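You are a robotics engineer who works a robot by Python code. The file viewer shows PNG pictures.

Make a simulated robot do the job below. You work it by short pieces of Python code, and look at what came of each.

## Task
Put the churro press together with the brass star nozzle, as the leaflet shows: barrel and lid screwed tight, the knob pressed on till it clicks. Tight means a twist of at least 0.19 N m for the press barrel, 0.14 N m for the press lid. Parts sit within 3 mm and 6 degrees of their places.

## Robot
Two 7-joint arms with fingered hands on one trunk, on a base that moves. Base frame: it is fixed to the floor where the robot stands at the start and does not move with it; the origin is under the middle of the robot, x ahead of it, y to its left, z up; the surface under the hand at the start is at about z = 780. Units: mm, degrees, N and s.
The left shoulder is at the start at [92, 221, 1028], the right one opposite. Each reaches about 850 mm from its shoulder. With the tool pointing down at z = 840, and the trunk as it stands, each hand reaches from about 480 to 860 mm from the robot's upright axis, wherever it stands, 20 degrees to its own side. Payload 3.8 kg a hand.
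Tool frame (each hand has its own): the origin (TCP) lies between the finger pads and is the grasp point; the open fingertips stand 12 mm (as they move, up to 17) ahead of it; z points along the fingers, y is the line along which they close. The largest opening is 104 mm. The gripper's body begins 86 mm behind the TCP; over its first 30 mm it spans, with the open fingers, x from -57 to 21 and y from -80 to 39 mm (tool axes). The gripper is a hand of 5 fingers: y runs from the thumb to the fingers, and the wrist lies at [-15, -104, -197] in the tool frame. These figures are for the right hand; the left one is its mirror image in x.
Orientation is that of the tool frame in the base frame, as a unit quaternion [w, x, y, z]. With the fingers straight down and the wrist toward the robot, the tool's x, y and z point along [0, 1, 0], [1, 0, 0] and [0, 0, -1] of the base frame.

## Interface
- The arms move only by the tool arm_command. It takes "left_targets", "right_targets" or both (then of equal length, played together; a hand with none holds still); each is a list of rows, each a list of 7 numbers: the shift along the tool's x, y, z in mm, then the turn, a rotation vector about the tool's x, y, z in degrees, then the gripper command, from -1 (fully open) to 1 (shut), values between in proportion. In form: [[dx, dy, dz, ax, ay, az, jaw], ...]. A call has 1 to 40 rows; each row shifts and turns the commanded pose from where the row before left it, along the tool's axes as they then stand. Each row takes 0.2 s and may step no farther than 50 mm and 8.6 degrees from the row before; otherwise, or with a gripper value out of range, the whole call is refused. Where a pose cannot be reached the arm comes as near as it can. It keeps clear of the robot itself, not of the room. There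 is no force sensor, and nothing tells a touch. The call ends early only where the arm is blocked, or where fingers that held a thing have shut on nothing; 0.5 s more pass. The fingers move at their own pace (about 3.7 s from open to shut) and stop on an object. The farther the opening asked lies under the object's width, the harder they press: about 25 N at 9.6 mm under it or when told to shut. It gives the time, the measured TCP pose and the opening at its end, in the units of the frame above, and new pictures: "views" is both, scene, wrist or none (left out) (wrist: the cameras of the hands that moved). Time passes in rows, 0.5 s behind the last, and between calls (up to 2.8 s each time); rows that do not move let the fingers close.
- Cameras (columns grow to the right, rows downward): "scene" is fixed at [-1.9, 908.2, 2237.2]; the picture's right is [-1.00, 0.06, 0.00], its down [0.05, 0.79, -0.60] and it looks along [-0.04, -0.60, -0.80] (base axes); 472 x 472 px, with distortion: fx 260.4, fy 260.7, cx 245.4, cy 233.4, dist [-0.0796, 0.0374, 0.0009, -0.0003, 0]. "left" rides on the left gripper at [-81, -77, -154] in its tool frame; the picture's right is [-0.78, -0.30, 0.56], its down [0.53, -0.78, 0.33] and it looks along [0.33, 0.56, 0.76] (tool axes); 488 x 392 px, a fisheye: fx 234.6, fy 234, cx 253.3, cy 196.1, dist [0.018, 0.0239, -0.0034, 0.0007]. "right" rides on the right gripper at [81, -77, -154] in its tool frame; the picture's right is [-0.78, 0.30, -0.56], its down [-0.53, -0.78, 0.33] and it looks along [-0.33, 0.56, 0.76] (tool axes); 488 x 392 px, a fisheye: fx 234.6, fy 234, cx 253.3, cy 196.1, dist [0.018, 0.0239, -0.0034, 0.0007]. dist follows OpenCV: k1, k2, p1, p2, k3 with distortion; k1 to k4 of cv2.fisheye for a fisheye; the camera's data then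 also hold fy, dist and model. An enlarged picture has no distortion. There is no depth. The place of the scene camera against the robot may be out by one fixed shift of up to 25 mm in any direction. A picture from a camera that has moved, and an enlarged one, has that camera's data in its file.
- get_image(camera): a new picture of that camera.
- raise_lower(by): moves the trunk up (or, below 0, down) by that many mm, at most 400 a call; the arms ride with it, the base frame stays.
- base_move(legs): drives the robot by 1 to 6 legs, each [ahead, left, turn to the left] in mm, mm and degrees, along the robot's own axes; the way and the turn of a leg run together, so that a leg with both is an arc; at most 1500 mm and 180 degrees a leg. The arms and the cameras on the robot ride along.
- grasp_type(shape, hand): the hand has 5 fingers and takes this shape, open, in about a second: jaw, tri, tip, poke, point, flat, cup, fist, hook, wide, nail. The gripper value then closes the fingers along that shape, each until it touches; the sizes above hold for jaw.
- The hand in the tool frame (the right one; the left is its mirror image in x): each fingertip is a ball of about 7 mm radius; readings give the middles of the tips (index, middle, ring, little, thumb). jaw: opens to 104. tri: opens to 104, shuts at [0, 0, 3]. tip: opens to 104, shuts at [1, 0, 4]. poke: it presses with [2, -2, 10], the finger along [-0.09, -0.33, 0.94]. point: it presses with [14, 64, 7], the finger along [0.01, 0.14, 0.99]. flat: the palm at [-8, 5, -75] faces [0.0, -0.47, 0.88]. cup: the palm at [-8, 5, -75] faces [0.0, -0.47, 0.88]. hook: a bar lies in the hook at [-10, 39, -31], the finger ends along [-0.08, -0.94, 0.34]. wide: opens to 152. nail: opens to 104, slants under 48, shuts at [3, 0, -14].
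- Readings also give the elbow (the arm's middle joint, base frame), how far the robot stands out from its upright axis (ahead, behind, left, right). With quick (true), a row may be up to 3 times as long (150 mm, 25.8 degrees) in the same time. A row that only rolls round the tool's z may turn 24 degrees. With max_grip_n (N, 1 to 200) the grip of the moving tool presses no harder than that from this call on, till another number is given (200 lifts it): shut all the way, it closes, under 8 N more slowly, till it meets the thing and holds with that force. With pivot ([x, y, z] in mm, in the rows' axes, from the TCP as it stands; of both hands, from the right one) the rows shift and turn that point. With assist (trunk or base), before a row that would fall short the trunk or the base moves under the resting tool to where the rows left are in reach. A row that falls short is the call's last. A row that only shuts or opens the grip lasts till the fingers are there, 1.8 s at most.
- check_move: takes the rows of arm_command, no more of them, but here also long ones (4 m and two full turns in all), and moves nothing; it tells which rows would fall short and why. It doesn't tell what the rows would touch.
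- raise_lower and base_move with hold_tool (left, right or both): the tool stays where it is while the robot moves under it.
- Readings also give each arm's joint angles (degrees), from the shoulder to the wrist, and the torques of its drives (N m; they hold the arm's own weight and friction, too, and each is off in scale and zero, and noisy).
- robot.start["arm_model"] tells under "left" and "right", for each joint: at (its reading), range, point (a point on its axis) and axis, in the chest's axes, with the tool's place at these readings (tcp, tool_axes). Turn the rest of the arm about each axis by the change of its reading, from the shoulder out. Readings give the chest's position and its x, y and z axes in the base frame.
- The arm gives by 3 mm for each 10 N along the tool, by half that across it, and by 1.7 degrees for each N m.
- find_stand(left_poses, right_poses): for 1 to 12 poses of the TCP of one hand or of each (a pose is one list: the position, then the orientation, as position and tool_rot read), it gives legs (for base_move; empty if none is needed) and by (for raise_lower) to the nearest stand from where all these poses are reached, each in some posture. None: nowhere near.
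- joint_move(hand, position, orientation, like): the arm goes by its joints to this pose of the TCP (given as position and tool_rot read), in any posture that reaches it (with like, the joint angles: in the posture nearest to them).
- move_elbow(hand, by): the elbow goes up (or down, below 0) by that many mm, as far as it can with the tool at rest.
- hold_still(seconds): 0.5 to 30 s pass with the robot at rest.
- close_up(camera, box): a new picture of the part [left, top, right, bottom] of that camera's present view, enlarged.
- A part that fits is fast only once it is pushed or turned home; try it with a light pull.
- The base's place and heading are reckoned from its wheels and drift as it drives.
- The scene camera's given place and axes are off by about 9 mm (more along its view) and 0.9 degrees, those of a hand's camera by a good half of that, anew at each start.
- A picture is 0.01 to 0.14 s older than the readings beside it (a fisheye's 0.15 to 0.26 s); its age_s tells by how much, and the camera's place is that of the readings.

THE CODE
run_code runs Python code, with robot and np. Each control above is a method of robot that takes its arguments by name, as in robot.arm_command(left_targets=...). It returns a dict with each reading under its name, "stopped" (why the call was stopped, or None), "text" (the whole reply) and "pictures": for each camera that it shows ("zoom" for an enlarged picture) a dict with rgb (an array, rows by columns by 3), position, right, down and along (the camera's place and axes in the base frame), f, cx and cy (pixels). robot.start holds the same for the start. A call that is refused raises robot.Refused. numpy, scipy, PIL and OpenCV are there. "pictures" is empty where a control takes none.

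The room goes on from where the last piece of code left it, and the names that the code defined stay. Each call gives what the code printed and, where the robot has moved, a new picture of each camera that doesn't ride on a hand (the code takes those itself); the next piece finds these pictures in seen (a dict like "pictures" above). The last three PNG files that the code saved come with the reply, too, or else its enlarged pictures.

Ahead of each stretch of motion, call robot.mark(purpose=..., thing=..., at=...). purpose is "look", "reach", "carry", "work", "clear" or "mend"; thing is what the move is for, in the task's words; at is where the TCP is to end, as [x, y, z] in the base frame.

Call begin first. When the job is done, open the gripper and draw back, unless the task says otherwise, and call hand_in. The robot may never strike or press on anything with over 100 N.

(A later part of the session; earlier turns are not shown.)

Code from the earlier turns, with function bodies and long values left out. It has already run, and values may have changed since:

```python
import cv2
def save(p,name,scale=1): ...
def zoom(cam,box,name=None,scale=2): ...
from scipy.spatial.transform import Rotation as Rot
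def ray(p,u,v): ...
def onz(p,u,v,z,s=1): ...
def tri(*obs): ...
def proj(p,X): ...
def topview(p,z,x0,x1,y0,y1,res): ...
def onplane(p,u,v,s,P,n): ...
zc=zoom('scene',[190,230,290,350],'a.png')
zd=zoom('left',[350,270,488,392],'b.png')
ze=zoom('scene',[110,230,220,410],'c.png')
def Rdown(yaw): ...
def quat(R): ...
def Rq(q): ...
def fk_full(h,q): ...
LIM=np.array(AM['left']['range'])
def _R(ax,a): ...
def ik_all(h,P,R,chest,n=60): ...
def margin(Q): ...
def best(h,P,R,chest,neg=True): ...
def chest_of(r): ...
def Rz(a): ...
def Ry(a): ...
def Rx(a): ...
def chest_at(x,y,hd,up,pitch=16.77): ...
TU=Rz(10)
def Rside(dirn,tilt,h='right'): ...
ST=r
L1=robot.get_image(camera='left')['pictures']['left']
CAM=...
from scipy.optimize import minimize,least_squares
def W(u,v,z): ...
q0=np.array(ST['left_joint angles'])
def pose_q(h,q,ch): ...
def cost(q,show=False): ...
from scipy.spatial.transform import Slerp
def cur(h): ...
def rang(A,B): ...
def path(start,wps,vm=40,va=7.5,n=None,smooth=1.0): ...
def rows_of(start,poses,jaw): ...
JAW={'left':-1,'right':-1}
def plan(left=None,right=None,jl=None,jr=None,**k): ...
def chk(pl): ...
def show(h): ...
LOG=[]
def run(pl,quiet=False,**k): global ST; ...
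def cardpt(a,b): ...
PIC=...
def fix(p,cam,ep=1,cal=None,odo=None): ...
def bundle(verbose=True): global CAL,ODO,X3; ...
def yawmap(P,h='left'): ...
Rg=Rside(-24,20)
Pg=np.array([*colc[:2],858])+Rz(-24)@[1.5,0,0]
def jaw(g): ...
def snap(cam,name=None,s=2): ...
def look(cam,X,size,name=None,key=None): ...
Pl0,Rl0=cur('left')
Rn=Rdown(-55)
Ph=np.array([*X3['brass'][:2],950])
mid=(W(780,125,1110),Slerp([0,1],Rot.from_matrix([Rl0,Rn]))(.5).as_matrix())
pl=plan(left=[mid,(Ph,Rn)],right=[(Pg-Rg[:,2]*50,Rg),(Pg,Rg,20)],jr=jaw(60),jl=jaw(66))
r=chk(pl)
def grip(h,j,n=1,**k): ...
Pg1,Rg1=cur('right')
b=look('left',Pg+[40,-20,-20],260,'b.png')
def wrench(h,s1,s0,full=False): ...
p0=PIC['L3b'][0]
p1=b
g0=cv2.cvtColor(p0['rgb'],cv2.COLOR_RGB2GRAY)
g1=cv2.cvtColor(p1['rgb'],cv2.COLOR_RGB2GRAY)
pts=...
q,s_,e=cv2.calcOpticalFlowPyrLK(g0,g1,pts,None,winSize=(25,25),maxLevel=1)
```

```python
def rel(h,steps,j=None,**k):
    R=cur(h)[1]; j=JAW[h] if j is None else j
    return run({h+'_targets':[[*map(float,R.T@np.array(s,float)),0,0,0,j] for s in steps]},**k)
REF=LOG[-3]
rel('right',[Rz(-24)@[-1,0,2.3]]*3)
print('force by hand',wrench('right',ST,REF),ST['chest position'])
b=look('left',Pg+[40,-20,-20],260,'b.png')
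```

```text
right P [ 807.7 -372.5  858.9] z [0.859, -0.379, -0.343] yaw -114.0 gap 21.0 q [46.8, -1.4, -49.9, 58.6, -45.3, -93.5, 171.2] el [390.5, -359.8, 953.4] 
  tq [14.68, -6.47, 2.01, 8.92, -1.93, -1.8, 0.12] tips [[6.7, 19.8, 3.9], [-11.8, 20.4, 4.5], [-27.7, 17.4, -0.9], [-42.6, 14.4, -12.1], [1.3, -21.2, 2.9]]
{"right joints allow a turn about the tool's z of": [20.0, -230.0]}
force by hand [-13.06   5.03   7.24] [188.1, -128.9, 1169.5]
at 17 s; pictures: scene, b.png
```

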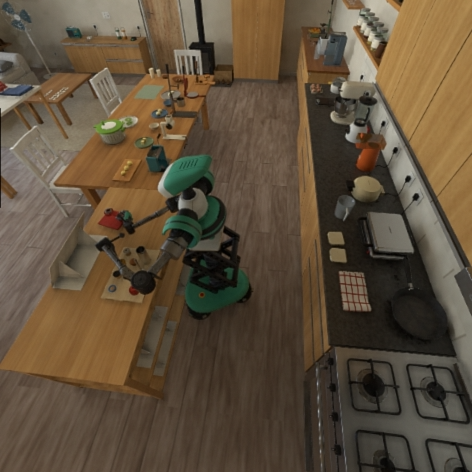

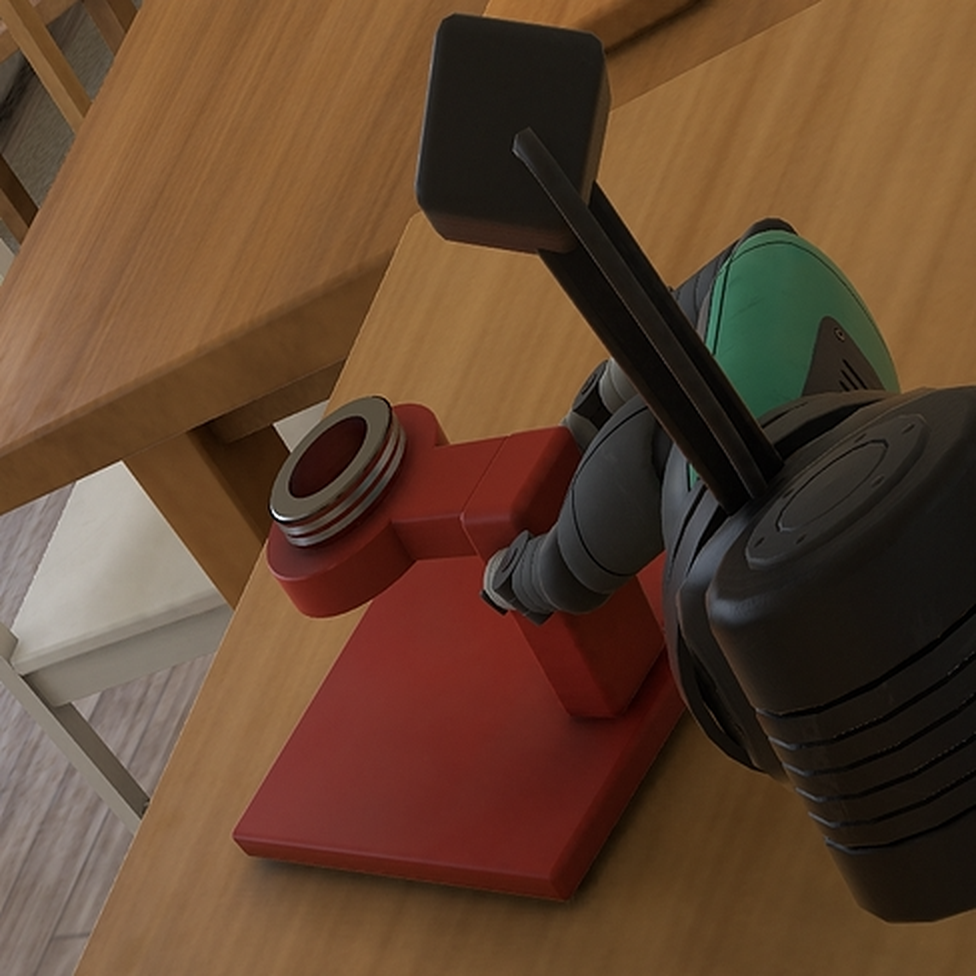

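```python
for uv,zz in (((142,285),100),((672,180),100),((620,152),100),((487,130),100),((185,212),100)): print('base',onz(zd,*uv,zz,2))
fs=fix(zc,'scene')
for uv,zz in (((752,515),100),((718,603),100),((425,808),100),((300,818),100),((245,720),100),((365,828),80),((715,410),650),((695,525),400)): print('base S',onz(fs,*uv,zz,2))
print('table u',TU@X3['TNL'],TU@X3['TNR'],'leg',TU@onz(fix(ze,'scene'),464,880,0,2),TU@onz(fix(ze,'scene'),661,103,0,2))
HD=X3['head'].copy()
def chest_b(u,v,hd,up=0):
    P=W(u,v,0); R=Rz(hd-10); return P+R@[5.5,0,1168+up],R@Ry(7.1)
for (u,v,hd) in ((145,-200,90),(145,-280,90),(120,-280,75)):
    ch=chest_b(u,v,hd); print(u,v,hd)
    for zz in (895,1010,1110,1200): print(yawmap([*HD[:2],zz],'right'),zz)
    for nm,zz in (('brass',832),('ring',808),('barrel',905),('rod',945),('lid',822),('rod',1190)): print(yawmap([*X3[nm][:2],zz],'right'),nm)
```

```text
base [150.22 297.8  100.  ]
base [ 127.41 -306.24  100.  ]
base [ 160.85 -289.12  100.  ]
base [ 212.39 -199.26  100.  ]
base [217.51 186.59 100.  ]
base S [-338.85  -24.98  100.  ]
base S [-287.     73.88  100.  ]
base S [ 41.83 268.37 100.  ]
base S [169.61 269.08 100.  ]
base S [226.49 164.67 100.  ]
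base S [104.63 277.89  80.  ]
base S [-232.7   118.78  650.  ]
base S [-234.55  113.04  400.  ]
table u [458.38 784.13 780.71] [ 457.33 -590.04  780.92] leg [460.19 777.71   0.  ] [ 459.13 -556.49    0.  ]
145 -200 90
....#########|####+....... 895
...+#########|####+....... 1010
....+########|####........ 1110
.....+#######|###......... 1200
#############|############ brass
........+####|########+... ring
######++.+++.|.....+###### barrel
######+++####|+++++####### rod
##+++########|############ lid
++....+..++##|###########+ rod
145 -280 90
....+########|#####+...... 895
....#########|#####+...... 1010
....+########|####+....... 1110
.....+#######|###+........ 1200
++++#########|###########+ brass
...........##|######+..... ring
######++++###|++++######## barrel
######++#####|############ rod
.........####|#########+.. lid
+......+++++#|###########+ rod
120 -280 75
.....+#######|####+....... 895
.....+#######|#####....... 1010
......#######|####+....... 1110
.......######|###+........ 1200
.......+#####|#########... brass
.............|++++........ ring
#####+.++####|############ barrel
##++++++#####|############ rod
...........+#|#######+.... lid
........+++##|##########+. rod
at 17 s; pictures: none, as the robot has not moved
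```

```python
chF=chest_b(135,-220,90)
HPL=np.array([[0,66,11],[0,-68,11],[50,66,0],[-20,74,-30],[58,74,-40],[-105,-77,-154],[15,-104,-197],[15,-140,-230],[-81,-100,-175]])
tg=np.array([[*HD[:2],880],[*HD[:2],1150],X3['brass']])
def cost2(q,show=False):
    P,R,pts=pose_q('left',q,chF); c=P+R@CAM['left'][0]; Rc=R@CAM['left'][1]
    pic=dict(L1,position=c,right=Rc[:,0],down=Rc[:,1],along=Rc[:,2]); uv=proj(pic,tg)
    pen=(np.maximum(0,np.linalg.norm(uv-[253,196],axis=1)-[150,170,170])**2).sum()+(np.maximum(0,abs(uv[:,1]-196)-165)**2).sum()
    pen+=(np.maximum(0,25-(uv-[250,175])@np.array([.75,-.66]))**2).sum()
    hp=(HPL@R.T+P)@TU.T; pen+=(np.maximum(0,hp[:,0]-350)**2).sum()+(np.maximum(0,70-hp[:,1])**2).sum()+(np.maximum(0,830-hp[:,2])**2).sum()
    pen+=max(0,abs(c[2]-1080)-40)**2
    d=np.linalg.norm(c-tg[0]); rot=rang(Rz(90)@cur('left')[1],R)
    if show: print(q,TU@P,TU@c,'d',round(d),'rot',round(rot),uv.round().tolist(),TU@R[:,2])
    return d/50+pen*.002+rot*.01+3e-5*((q-q0)**2).sum()
q0=np.array(ST['left_joint angles']); bd=[(a+12,b-12) for a,b in LIM]
o2=minimize(cost2,q0,bounds=bd,method='L-BFGS-B'); cost2(o2.x,True)
Pobs,Robs,_=pose_q('left',o2.x,chF)
Pr,Rr=cur('right'); Phold=W(700,-200,1020); Rhold=Rdown(-20)
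for u,v,hd in ((199,-94,0),(100,-150,20),(100,-220,60),(135,-220,90)): print(best('right',Phold,Rhold,chest_b(u,v,hd)))
pl=plan(right=[(Pr-Rr[:,2]*60+[0,0,10],Rr,25),(Phold,Rhold)],left=[(W(600,110,1080),Rz(-90)@Robs)]); chk(pl)
```

```text
[ 48.92  28.26 -66.56 105.37 108.88 -37.67 -18.63] [293.67 104.19 926.84] [ 140.87   87.65 1039.03] d 877 rot 59 [[376.0, 150.0], [388.0, 74.0], [266.0, 171.0]] [ 0.62 -0.5  -0.6 ]
(np.float64(26.639754041482234), array([ 131.27,   40.35, -117.1 ,  117.36,   73.17,  -71.65,   89.26]), array([ 358.74, -554.8 , 1286.7 ]), np.float64(374.1250776123368))
(np.float64(34.51029217960897), array([ 123.5 ,   55.66, -112.12,  109.4 ,   66.82,  -80.49,   85.05]), array([ 364.31, -567.24, 1236.63]), np.float64(407.6405485798314))
(np.float64(10.556371992954382), array([ 119.73,  113.73,  -97.17,  133.44,   54.74, -103.17,   80.72]), array([ 419.44, -584.22, 1125.02]), np.float64(301.22308529311647))
(np.float64(-0.9749345531772065), array([ 96.02,  15.09,  77.24, 144.97, -67.94, -79.86, -61.22]), array([ 470.26,   17.92, 1164.66]), np.float64(245.43607148898752))
{'left_targets': 20, 'right_targets': 20} every row is in reach
at 17 s; pictures: scene
```

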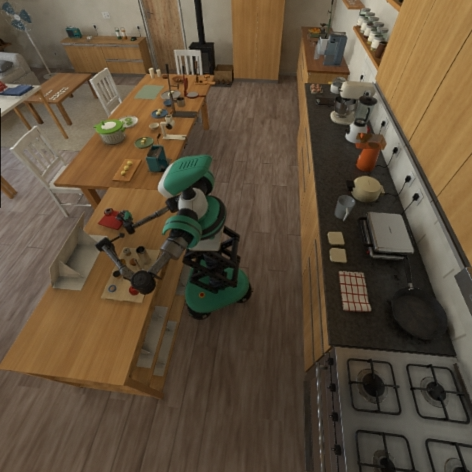

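```python
Phold=W(850,-200,1010); Rhold=Rdown(-10)
for u,v,hd in ((199,-94,0),(120,-130,20),(100,-200,45),(100,-220,60),(135,-220,90)): print(best('right',Phold,Rhold,chest_b(u,v,hd)))
Ppark=W(199+350,-94+20,1000); Rpark=Rz(-90)@Robs
Pf=W(135-20,-220+350,1000); c=Pf+Robs@CAM['left'][0]; Rc=Robs@CAM['left'][1]
print(TU@c,proj(dict(L1,position=c,right=Rc[:,0],down=Rc[:,1],along=Rc[:,2]),tg)); print((HPL@Rpark.T+Ppark)@TU.T)
Pl0,Rl0=cur('left')
pl=plan(right=[(Pr-Rr[:,2]*50+[0,0,30],Rr,25),(Phold,Rhold)],left=[(W(670,90,1030),Slerp([0,1],Rot.from_matrix([Rl0,Rpark]))(.4).as_matrix()),(Ppark,Rpark)]); r=chk(pl)
```

```text
(np.float64(48.98935495378788), array([107.04,  31.07, -97.17,  79.99,  69.24, -66.01,  54.87]), array([ 421.53, -521.78, 1205.45]), np.float64(513.545501141253))
(np.float64(47.3607792542403), array([106.75,  49.08, -97.17,  77.54,  67.14, -67.64,  53.62]), array([ 420.95, -520.52, 1195.44]), np.float64(520.9535104926732))
(np.float64(40.44894398942937), array([ 114.13,   80.54, -102.15,   92.4 ,   61.52,  -74.55,   59.81]), array([ 451.21, -558.75, 1179.76]), np.float64(472.5628727025186))
(np.float64(41.78435775846451), array([ 77.05, 105.22, -67.27, 101.07,  63.82, -72.79,  61.32]), array([ 451.94, -560.72, 1191.29]), np.float64(440.6694397627094))
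(np.float64(31.301975234244537), array([101.02,  34.9 ,  82.22, 112.7 , -63.17, -74.67, -61.31]), array([ 547.03,  -49.01, 1182.51]), np.float64(393.98329836301076))
[ -37.8   113.45 1112.19] [[364.31 156.96]
 [374.35  95.22]
 [277.19 174.87]]
[[ 572.01 -132.56 1022.76]
 [ 514.07  -27.5   963.09]
 [ 614.97 -123.9   996.29]
 [ 581.1  -114.17 1064.28]
 [ 644.52 -105.09 1018.68]
 [ 514.49   77.91 1128.07]
 [ 614.26  130.15 1062.55]
 [ 615.28  178.83 1066.41]
 [ 533.06  109.84 1114.61]]
{'left_targets': 21, 'right_targets': 21} every row is in reach
at 17 s; pictures: scene
```

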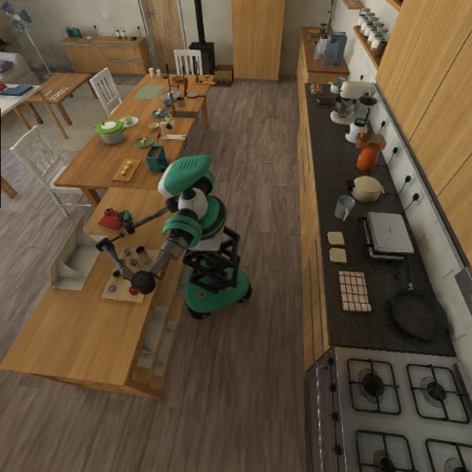

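```python
robot.mark(purpose='clear',thing='press stand',at=Phold.round().tolist())
Rr=cur('right')[1]; d=Rr.T@(Rz(-24)@[4,0,-4])
run({'right_targets':[[*map(float,d),0,0,0,jaw(66)],[0,0,0,0,0,0,jaw(67)]]})
Pr,Rr=cur('right'); Ppark[2]=1020
if ST['right_finger_gap']>45:
    pl=plan(right=[(Pr-Rr[:,2]*50+[0,0,30],Rr,25),(Phold,Rhold)],left=[(W(670,90,1040),Slerp([0,1],Rot.from_matrix([Rl0,Rpark]))(.4).as_matrix()),(Ppark,Rpark)])
    run(pl); print(Phold,ST['stands out'])
    a=look('right',HD,200,'a.png','R4a'); R4=snap('right','b.png'); PIC['R4']=(R4,'right',1); look('right',[680,40,820],330,'c.png','R4b')
```

```text
right P [ 805.6 -371.4  859.4] z [0.858, -0.382, -0.343] yaw -114.1 gap 67.8 q [46.9, -2.0, -49.9, 57.6, -45.4, -93.4, 171.6] el [388.5, -355.4, 953.5] 
  tq [14.69, -3.48, 3.04, 6.45, -1.09, -0.15, -0.2] tips [[6.8, 39.7, 4.2], [-11.2, 40.3, 3.5], [-26.7, 41.6, 0.1], [-43.2, 41.6, -11.5], [0.0, -42.0, 2.2]]
{"right joints allow a turn about the tool's z of": [20.0, -230.0]}
left P [ 525.5 -169.3 1017.4] z [-0.599, -0.524, -0.605] yaw -71.0 gap 66.7 q [58.9, 60.5, -61.4, 116.6, 142.4, -49.2, -32.4] el [440.6, 295.6, 1072.4] 
  tq [11.65, 3.44, 7.46, 2.98, 0.66, 0.4, 0.01] tips [[-5.5, 39.9, 4.8], [11.3, 39.8, 4.7], [27.7, 40.3, -0.4], [42.1, 42.2, -11.6], [-0.2, -40.4, 3.3]]
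right P [ 802.1 -343.3 1011.2] z [0.006, -0.0, -1.0] yaw -10.1 gap 68.3 q [74.1, 21.5, -47.8, 80.4, 35.7, -88.0, 38.3] el [429.7, -485.8, 1073.9] 
  tq [16.53, 0.03, 7.21, 5.06, -0.45, 0.59, -0.07] tips [[6.8, 39.7, 4.2], [-11.2, 40.3, 3.5], [-26.7, 41.6, 0.1], [-43.2, 41.6, -11.5], [0.0, -42.0, 2.2]]
{"left joints allow a turn about the tool's z of": [150.0, -210.0], "right joints allow a turn about the tool's z of": [80.0, -90.0]}
[ 802.36 -344.56 1010.  ] [721.0, 368.0, 537.0, 387.0]
at 23 s; pictures: scene, a.png, b.png, c.png
```

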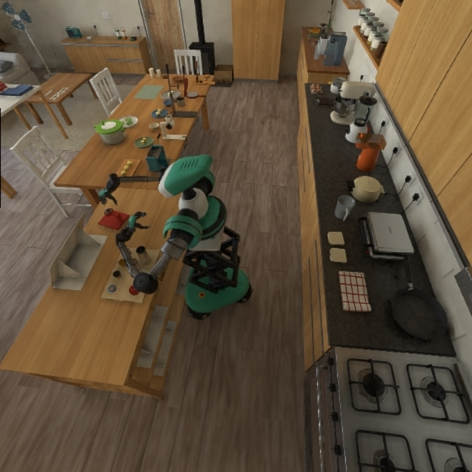

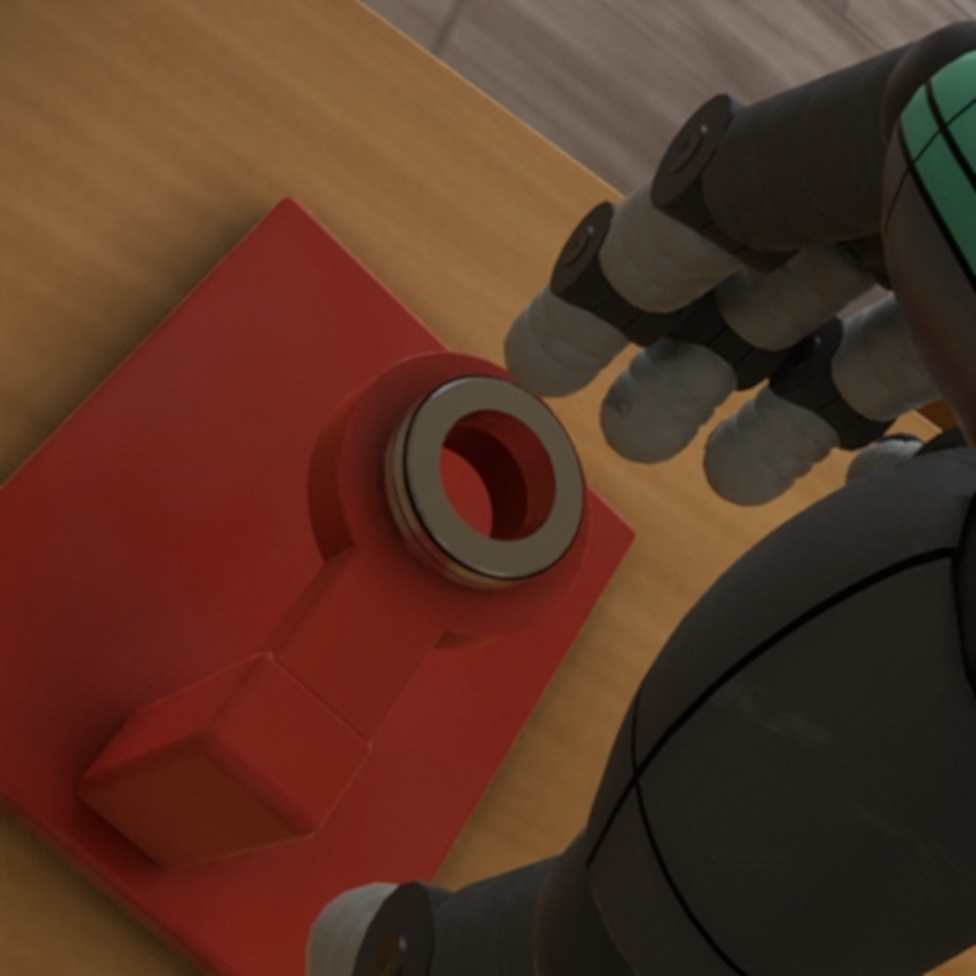

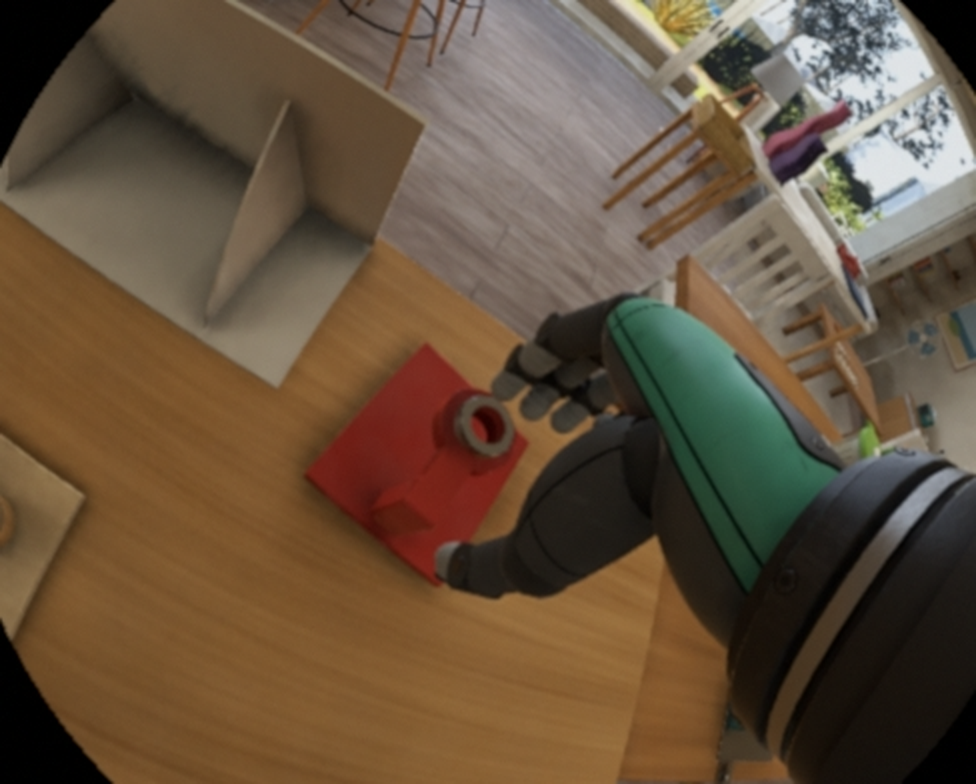

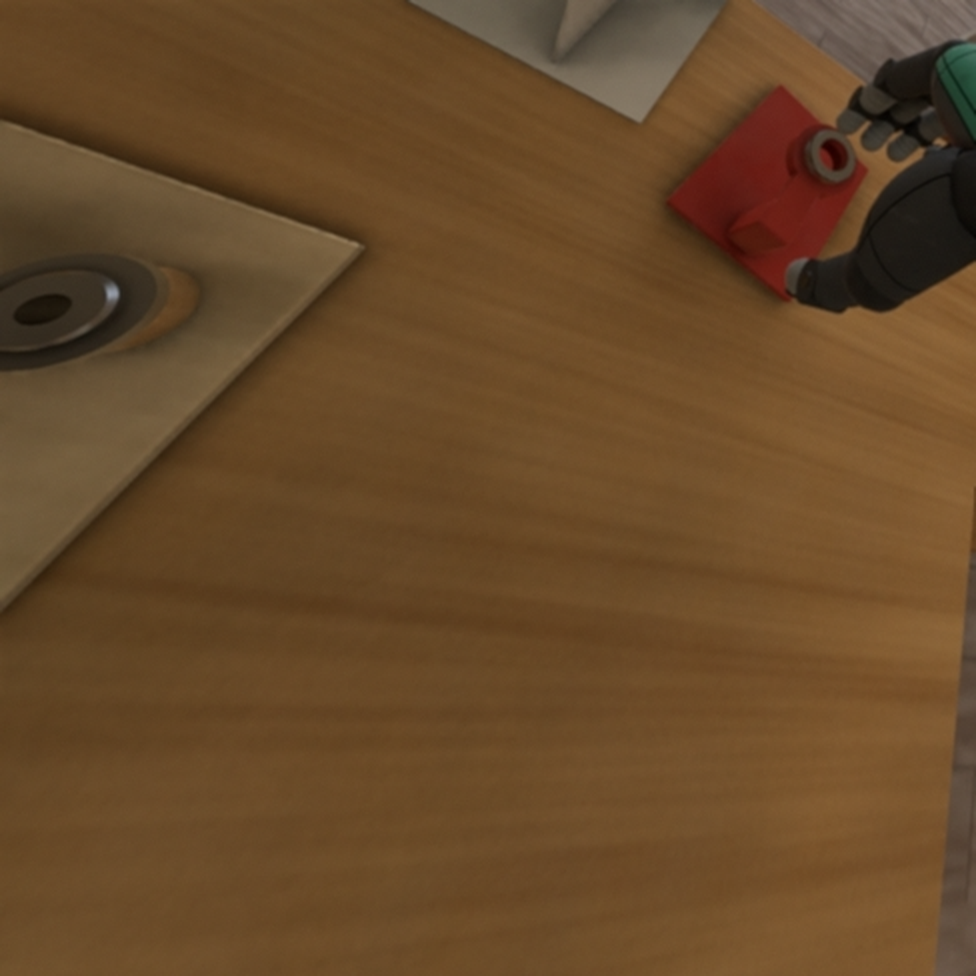

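```python
def legs_to(goals):
    x,y,h=ST['robot x, y, heading']; p=np.array([x,y,0]); out=[]
    for u,v,hd in goals:
        g=W(u,v,0); dh=hd-10-h; w=Rz(-(h+dh/2))@(g-p)/np.sinc(dh/360); out.append([float(w[0]),float(w[1]),float(dh)]); p=g;h+=dh
    return out
lg=legs_to([(100,-215,75),(128,-220,90)]); print(lg)
robot.mark(purpose='reach',thing='press stand',at=Phold.round().tolist())
r=robot.base_move(legs=lg,hold_tool='right'); ST={**ST,**r}; print(r['text'])
a=look('right',HD,200,'a.png','R5a'); R5=snap('right'); PIC['R5']=(R5,'right',1); L5=snap('left','b.png'); look('left',HD,330,'c.png','L5a')
```

```text
[[-163.49751932806734, -39.11692704522876, 75.4], [-1.3062180122726952, -28.494391341678288, 15.0]]
time_s: 29.1
left_position: [409.2, 17.4, 1017.7]
left_tool_rot: [0.367, 0.832, 0.334, -0.25]
left_finger_gap: 66.7
left_shape: jaw
left_fingertips: [[-5.5, 39.9, 4.8], [11.3, 39.8, 4.7], [27.7, 40.3, -0.4], [42.1, 42.2, -11.6], [-0.2, -40.4, 3.3]]
left_joint angles: [59.1, 60.6, -61.4, 116.7, 142.4, -49.1, -32.2]
left_joint torques: [12.46, 3.7, 8.19, 1.74, 0.93, 0.24, -0.11]
left_elbow: [62.6, 340.8, 1072.4]
right_position: [798.9, -354.2, 1010.9]
right_tool_rot: [0.001, 0.77, 0.638, 0.002]
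right_finger_gap: 68.3
right_shape: jaw
right_fingertips: [[6.8, 39.7, 4.2], [-11.2, 40.3, 3.5], [-26.7, 41.6, 0.1], [-43.2, 41.6, -11.5], [0.0, -42.0, 2.2]]
right_joint angles: [48.6, 71.5, -24.9, 98.3, 49.0, -85.7, 49.7]
right_joint torques: [10.96, 7.66, 8.34, 2.47, -0.59, 0.38, -0.17]
right_elbow: [443.3, -541.0, 1102.5]
trunk travel left (down, up): [-241.0, 216.0]
robot x, y, heading: [107.6, -158.2, 26.4]
stands out: [591.0, 370.0, 538.0, 563.0]
chest position: [110.4, -154.4, 1168.5]
chest axes: [[0.8884, 0.4422, -0.1232], [-0.4456, 0.8952, -0.0002], [0.1102, 0.0551, 0.9924]]
cut short: leg 1
at 29 s; pictures: scene, a.png, b.png, c.png
```

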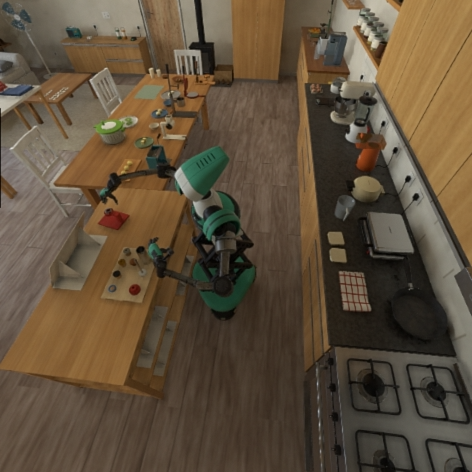

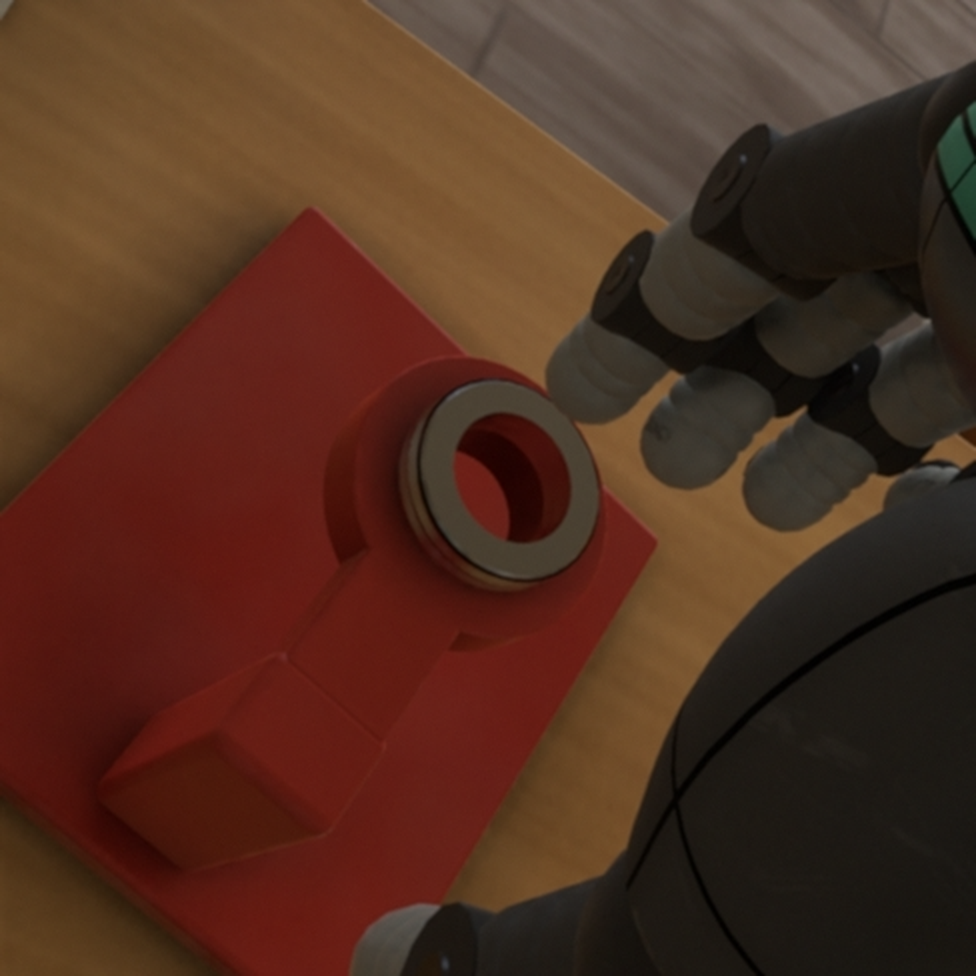

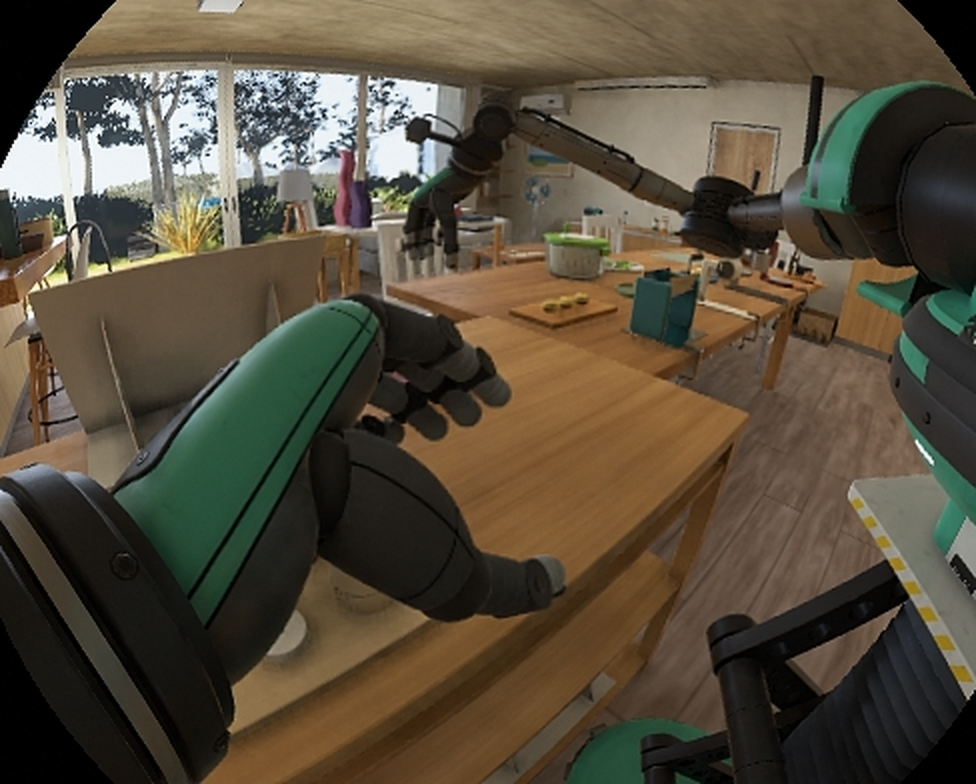

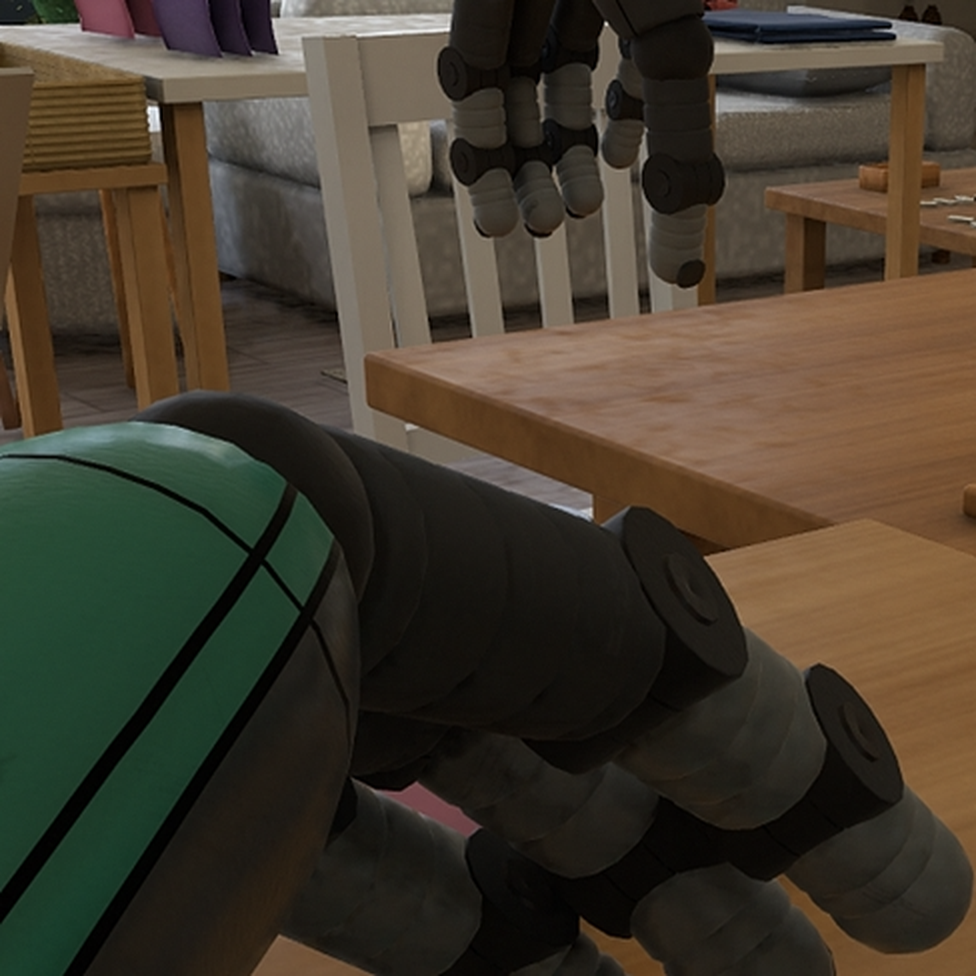

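```python
print(r['stopped'], TU@[107.6,-158.2,0])
zoom('scene',[160,200,290,330],'a.png')
```

```text
None [ 133.44 -137.11    0.  ]
at 29 s; pictures: a.png
```

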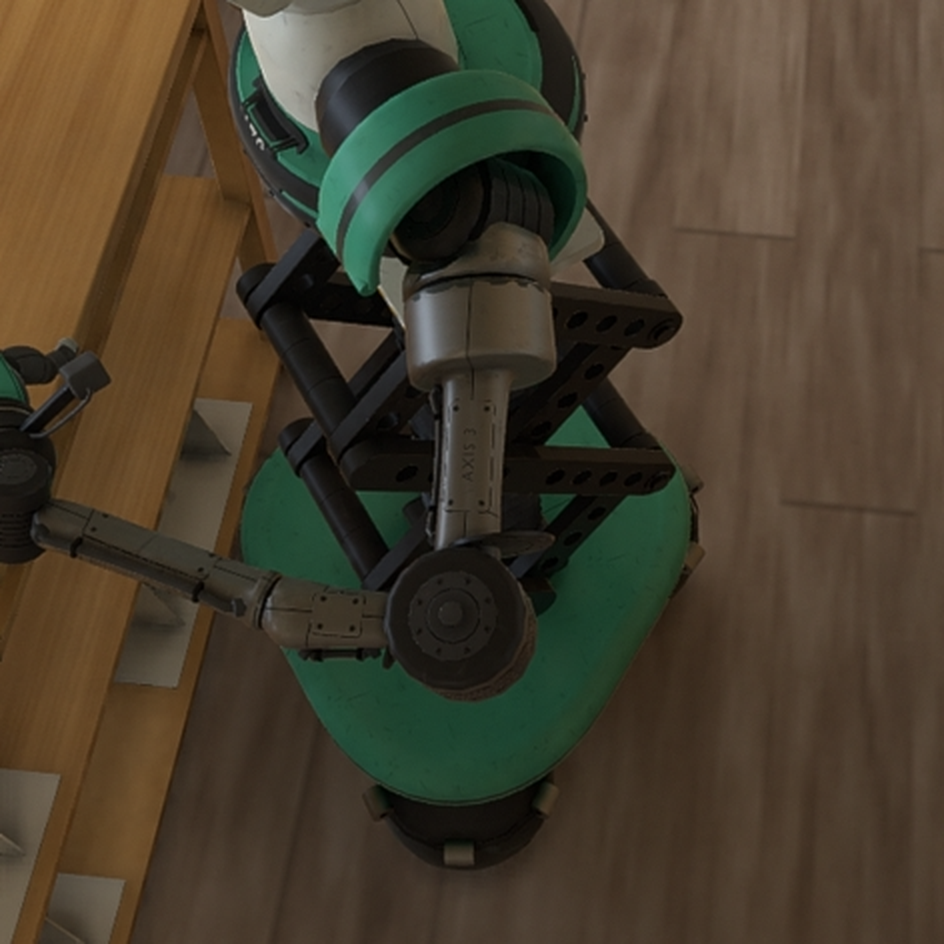

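```python
lg=legs_to([(102,-212,75),(128,-220,90)]); print(lg)
robot.mark(purpose='reach',thing='brass star nozzle',at=W(611,312,1011).round().tolist())
r=robot.base_move(legs=lg); ST={**ST,**r}; print(r['stopped'],r.get('cut short'),r['robot x, y, heading'],TU@[*r['robot x, y, heading'][:2],0]); show('right')
R6=snap('right','a.png'); L6=snap('left','b.png'); look('left',HD,300,'c.png','L6a')
```

```text
[[-81.10519041217017, -16.54278524176033, 38.6], [-4.550863064948331, -26.898526646792703, 15.0]]
None None [84.0, -232.7, 79.0] [ 123.13 -214.58    0.  ]
right P [ 662.9  195.2 1010.3] z [0.002, 0.005, -1.0] yaw 41.6 gap 68.3 q [48.6, 71.5, -24.9, 98.2, 49.0, -85.8, 49.7] el [594.8, -201.3, 1103.7] 
  tq [10.2, 8.82, 8.63, 2.78, -0.5, 0.56, -0.11] tips [[6.8, 39.7, 4.2], [-11.2, 40.3, 3.5], [-26.7, 41.6, 0.1], [-43.2, 41.6, -11.5], [0.0, -42.0, 2.2]]
at 32 s; pictures: scene, a.png, b.png, c.png
```

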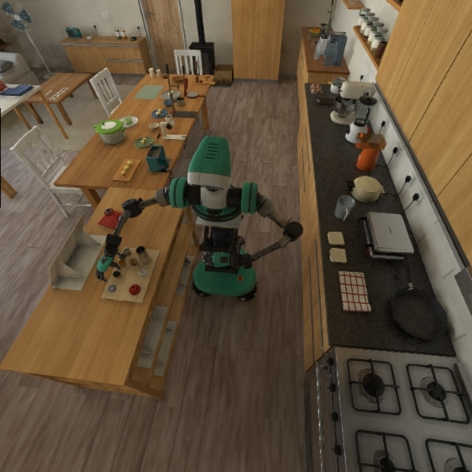

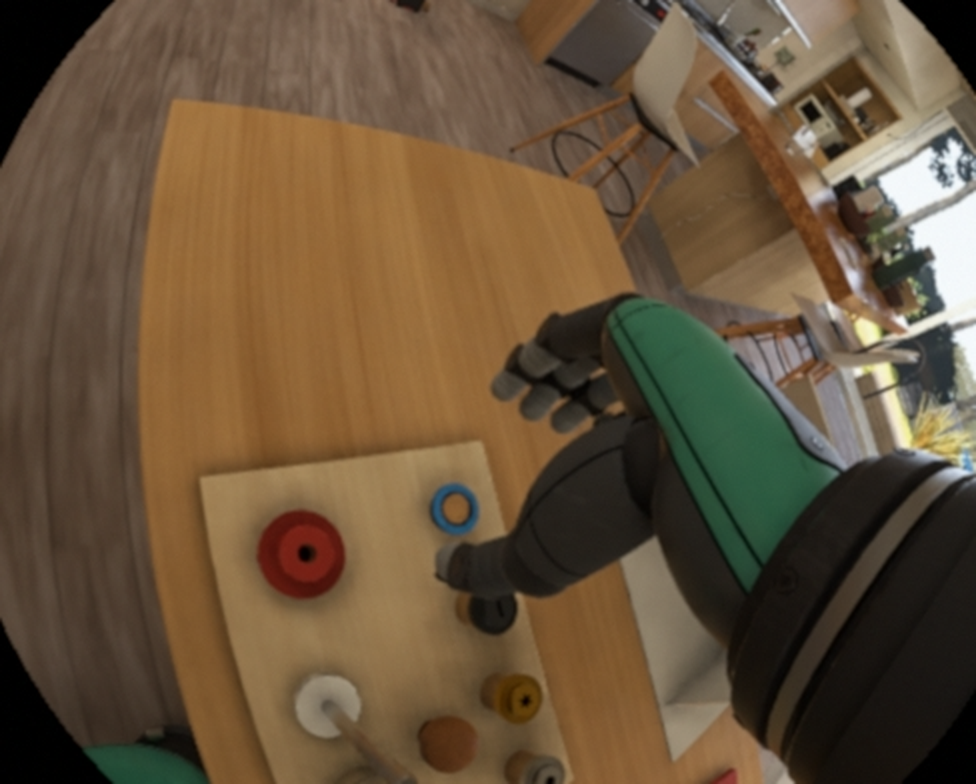

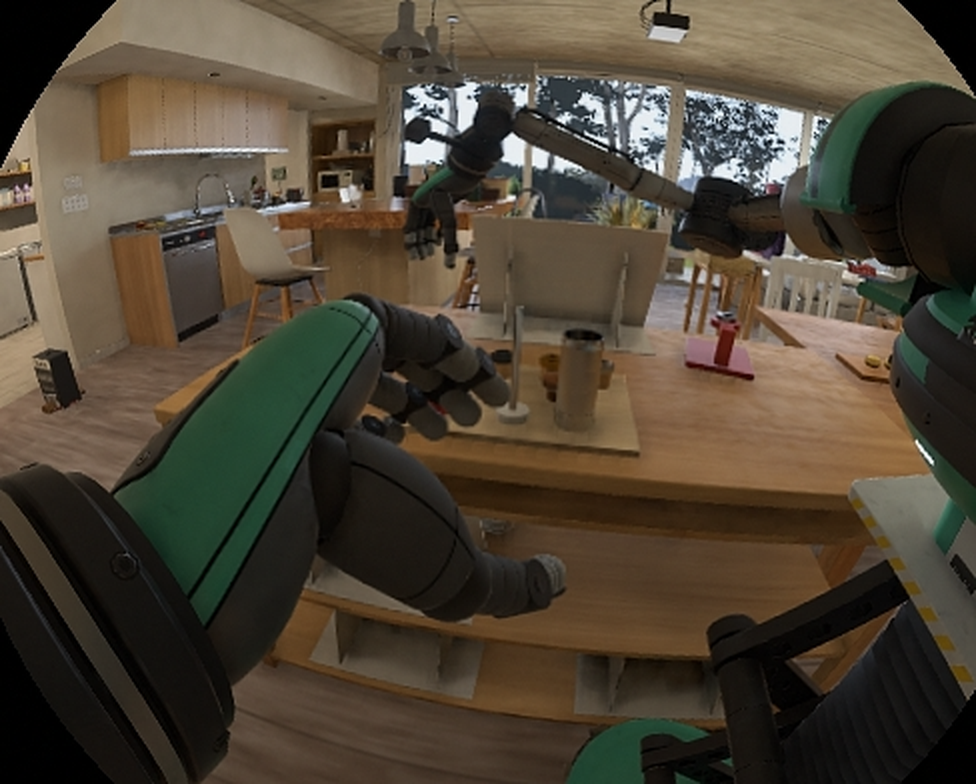

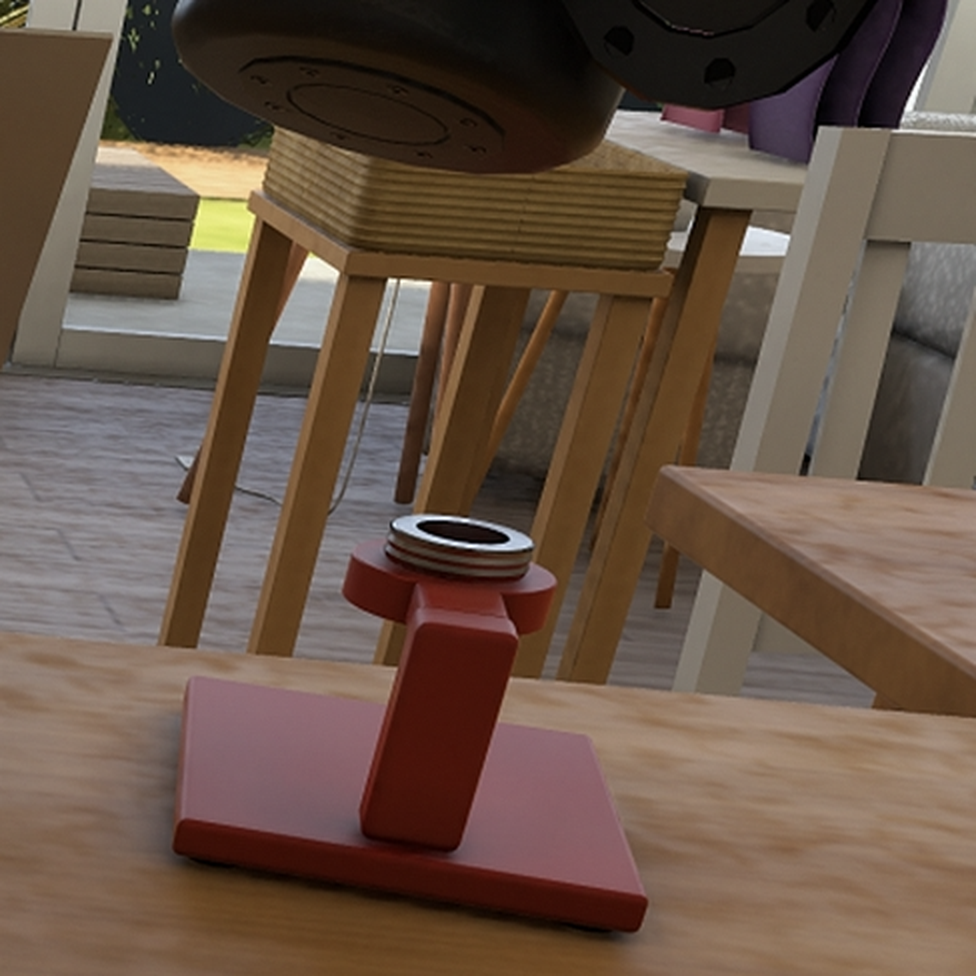

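```python
look('left',[650,0,870],260,'a.png','L6b'); look('right',[680,170,800],290,'b.png','R6a'); look('right',[660,20,820],230,'c.png','R6b')
look('left',cur('right')[0]+[0,0,20],170,None,'L6c');
```

```text
at 32 s; pictures: a.png, b.png, c.png
```

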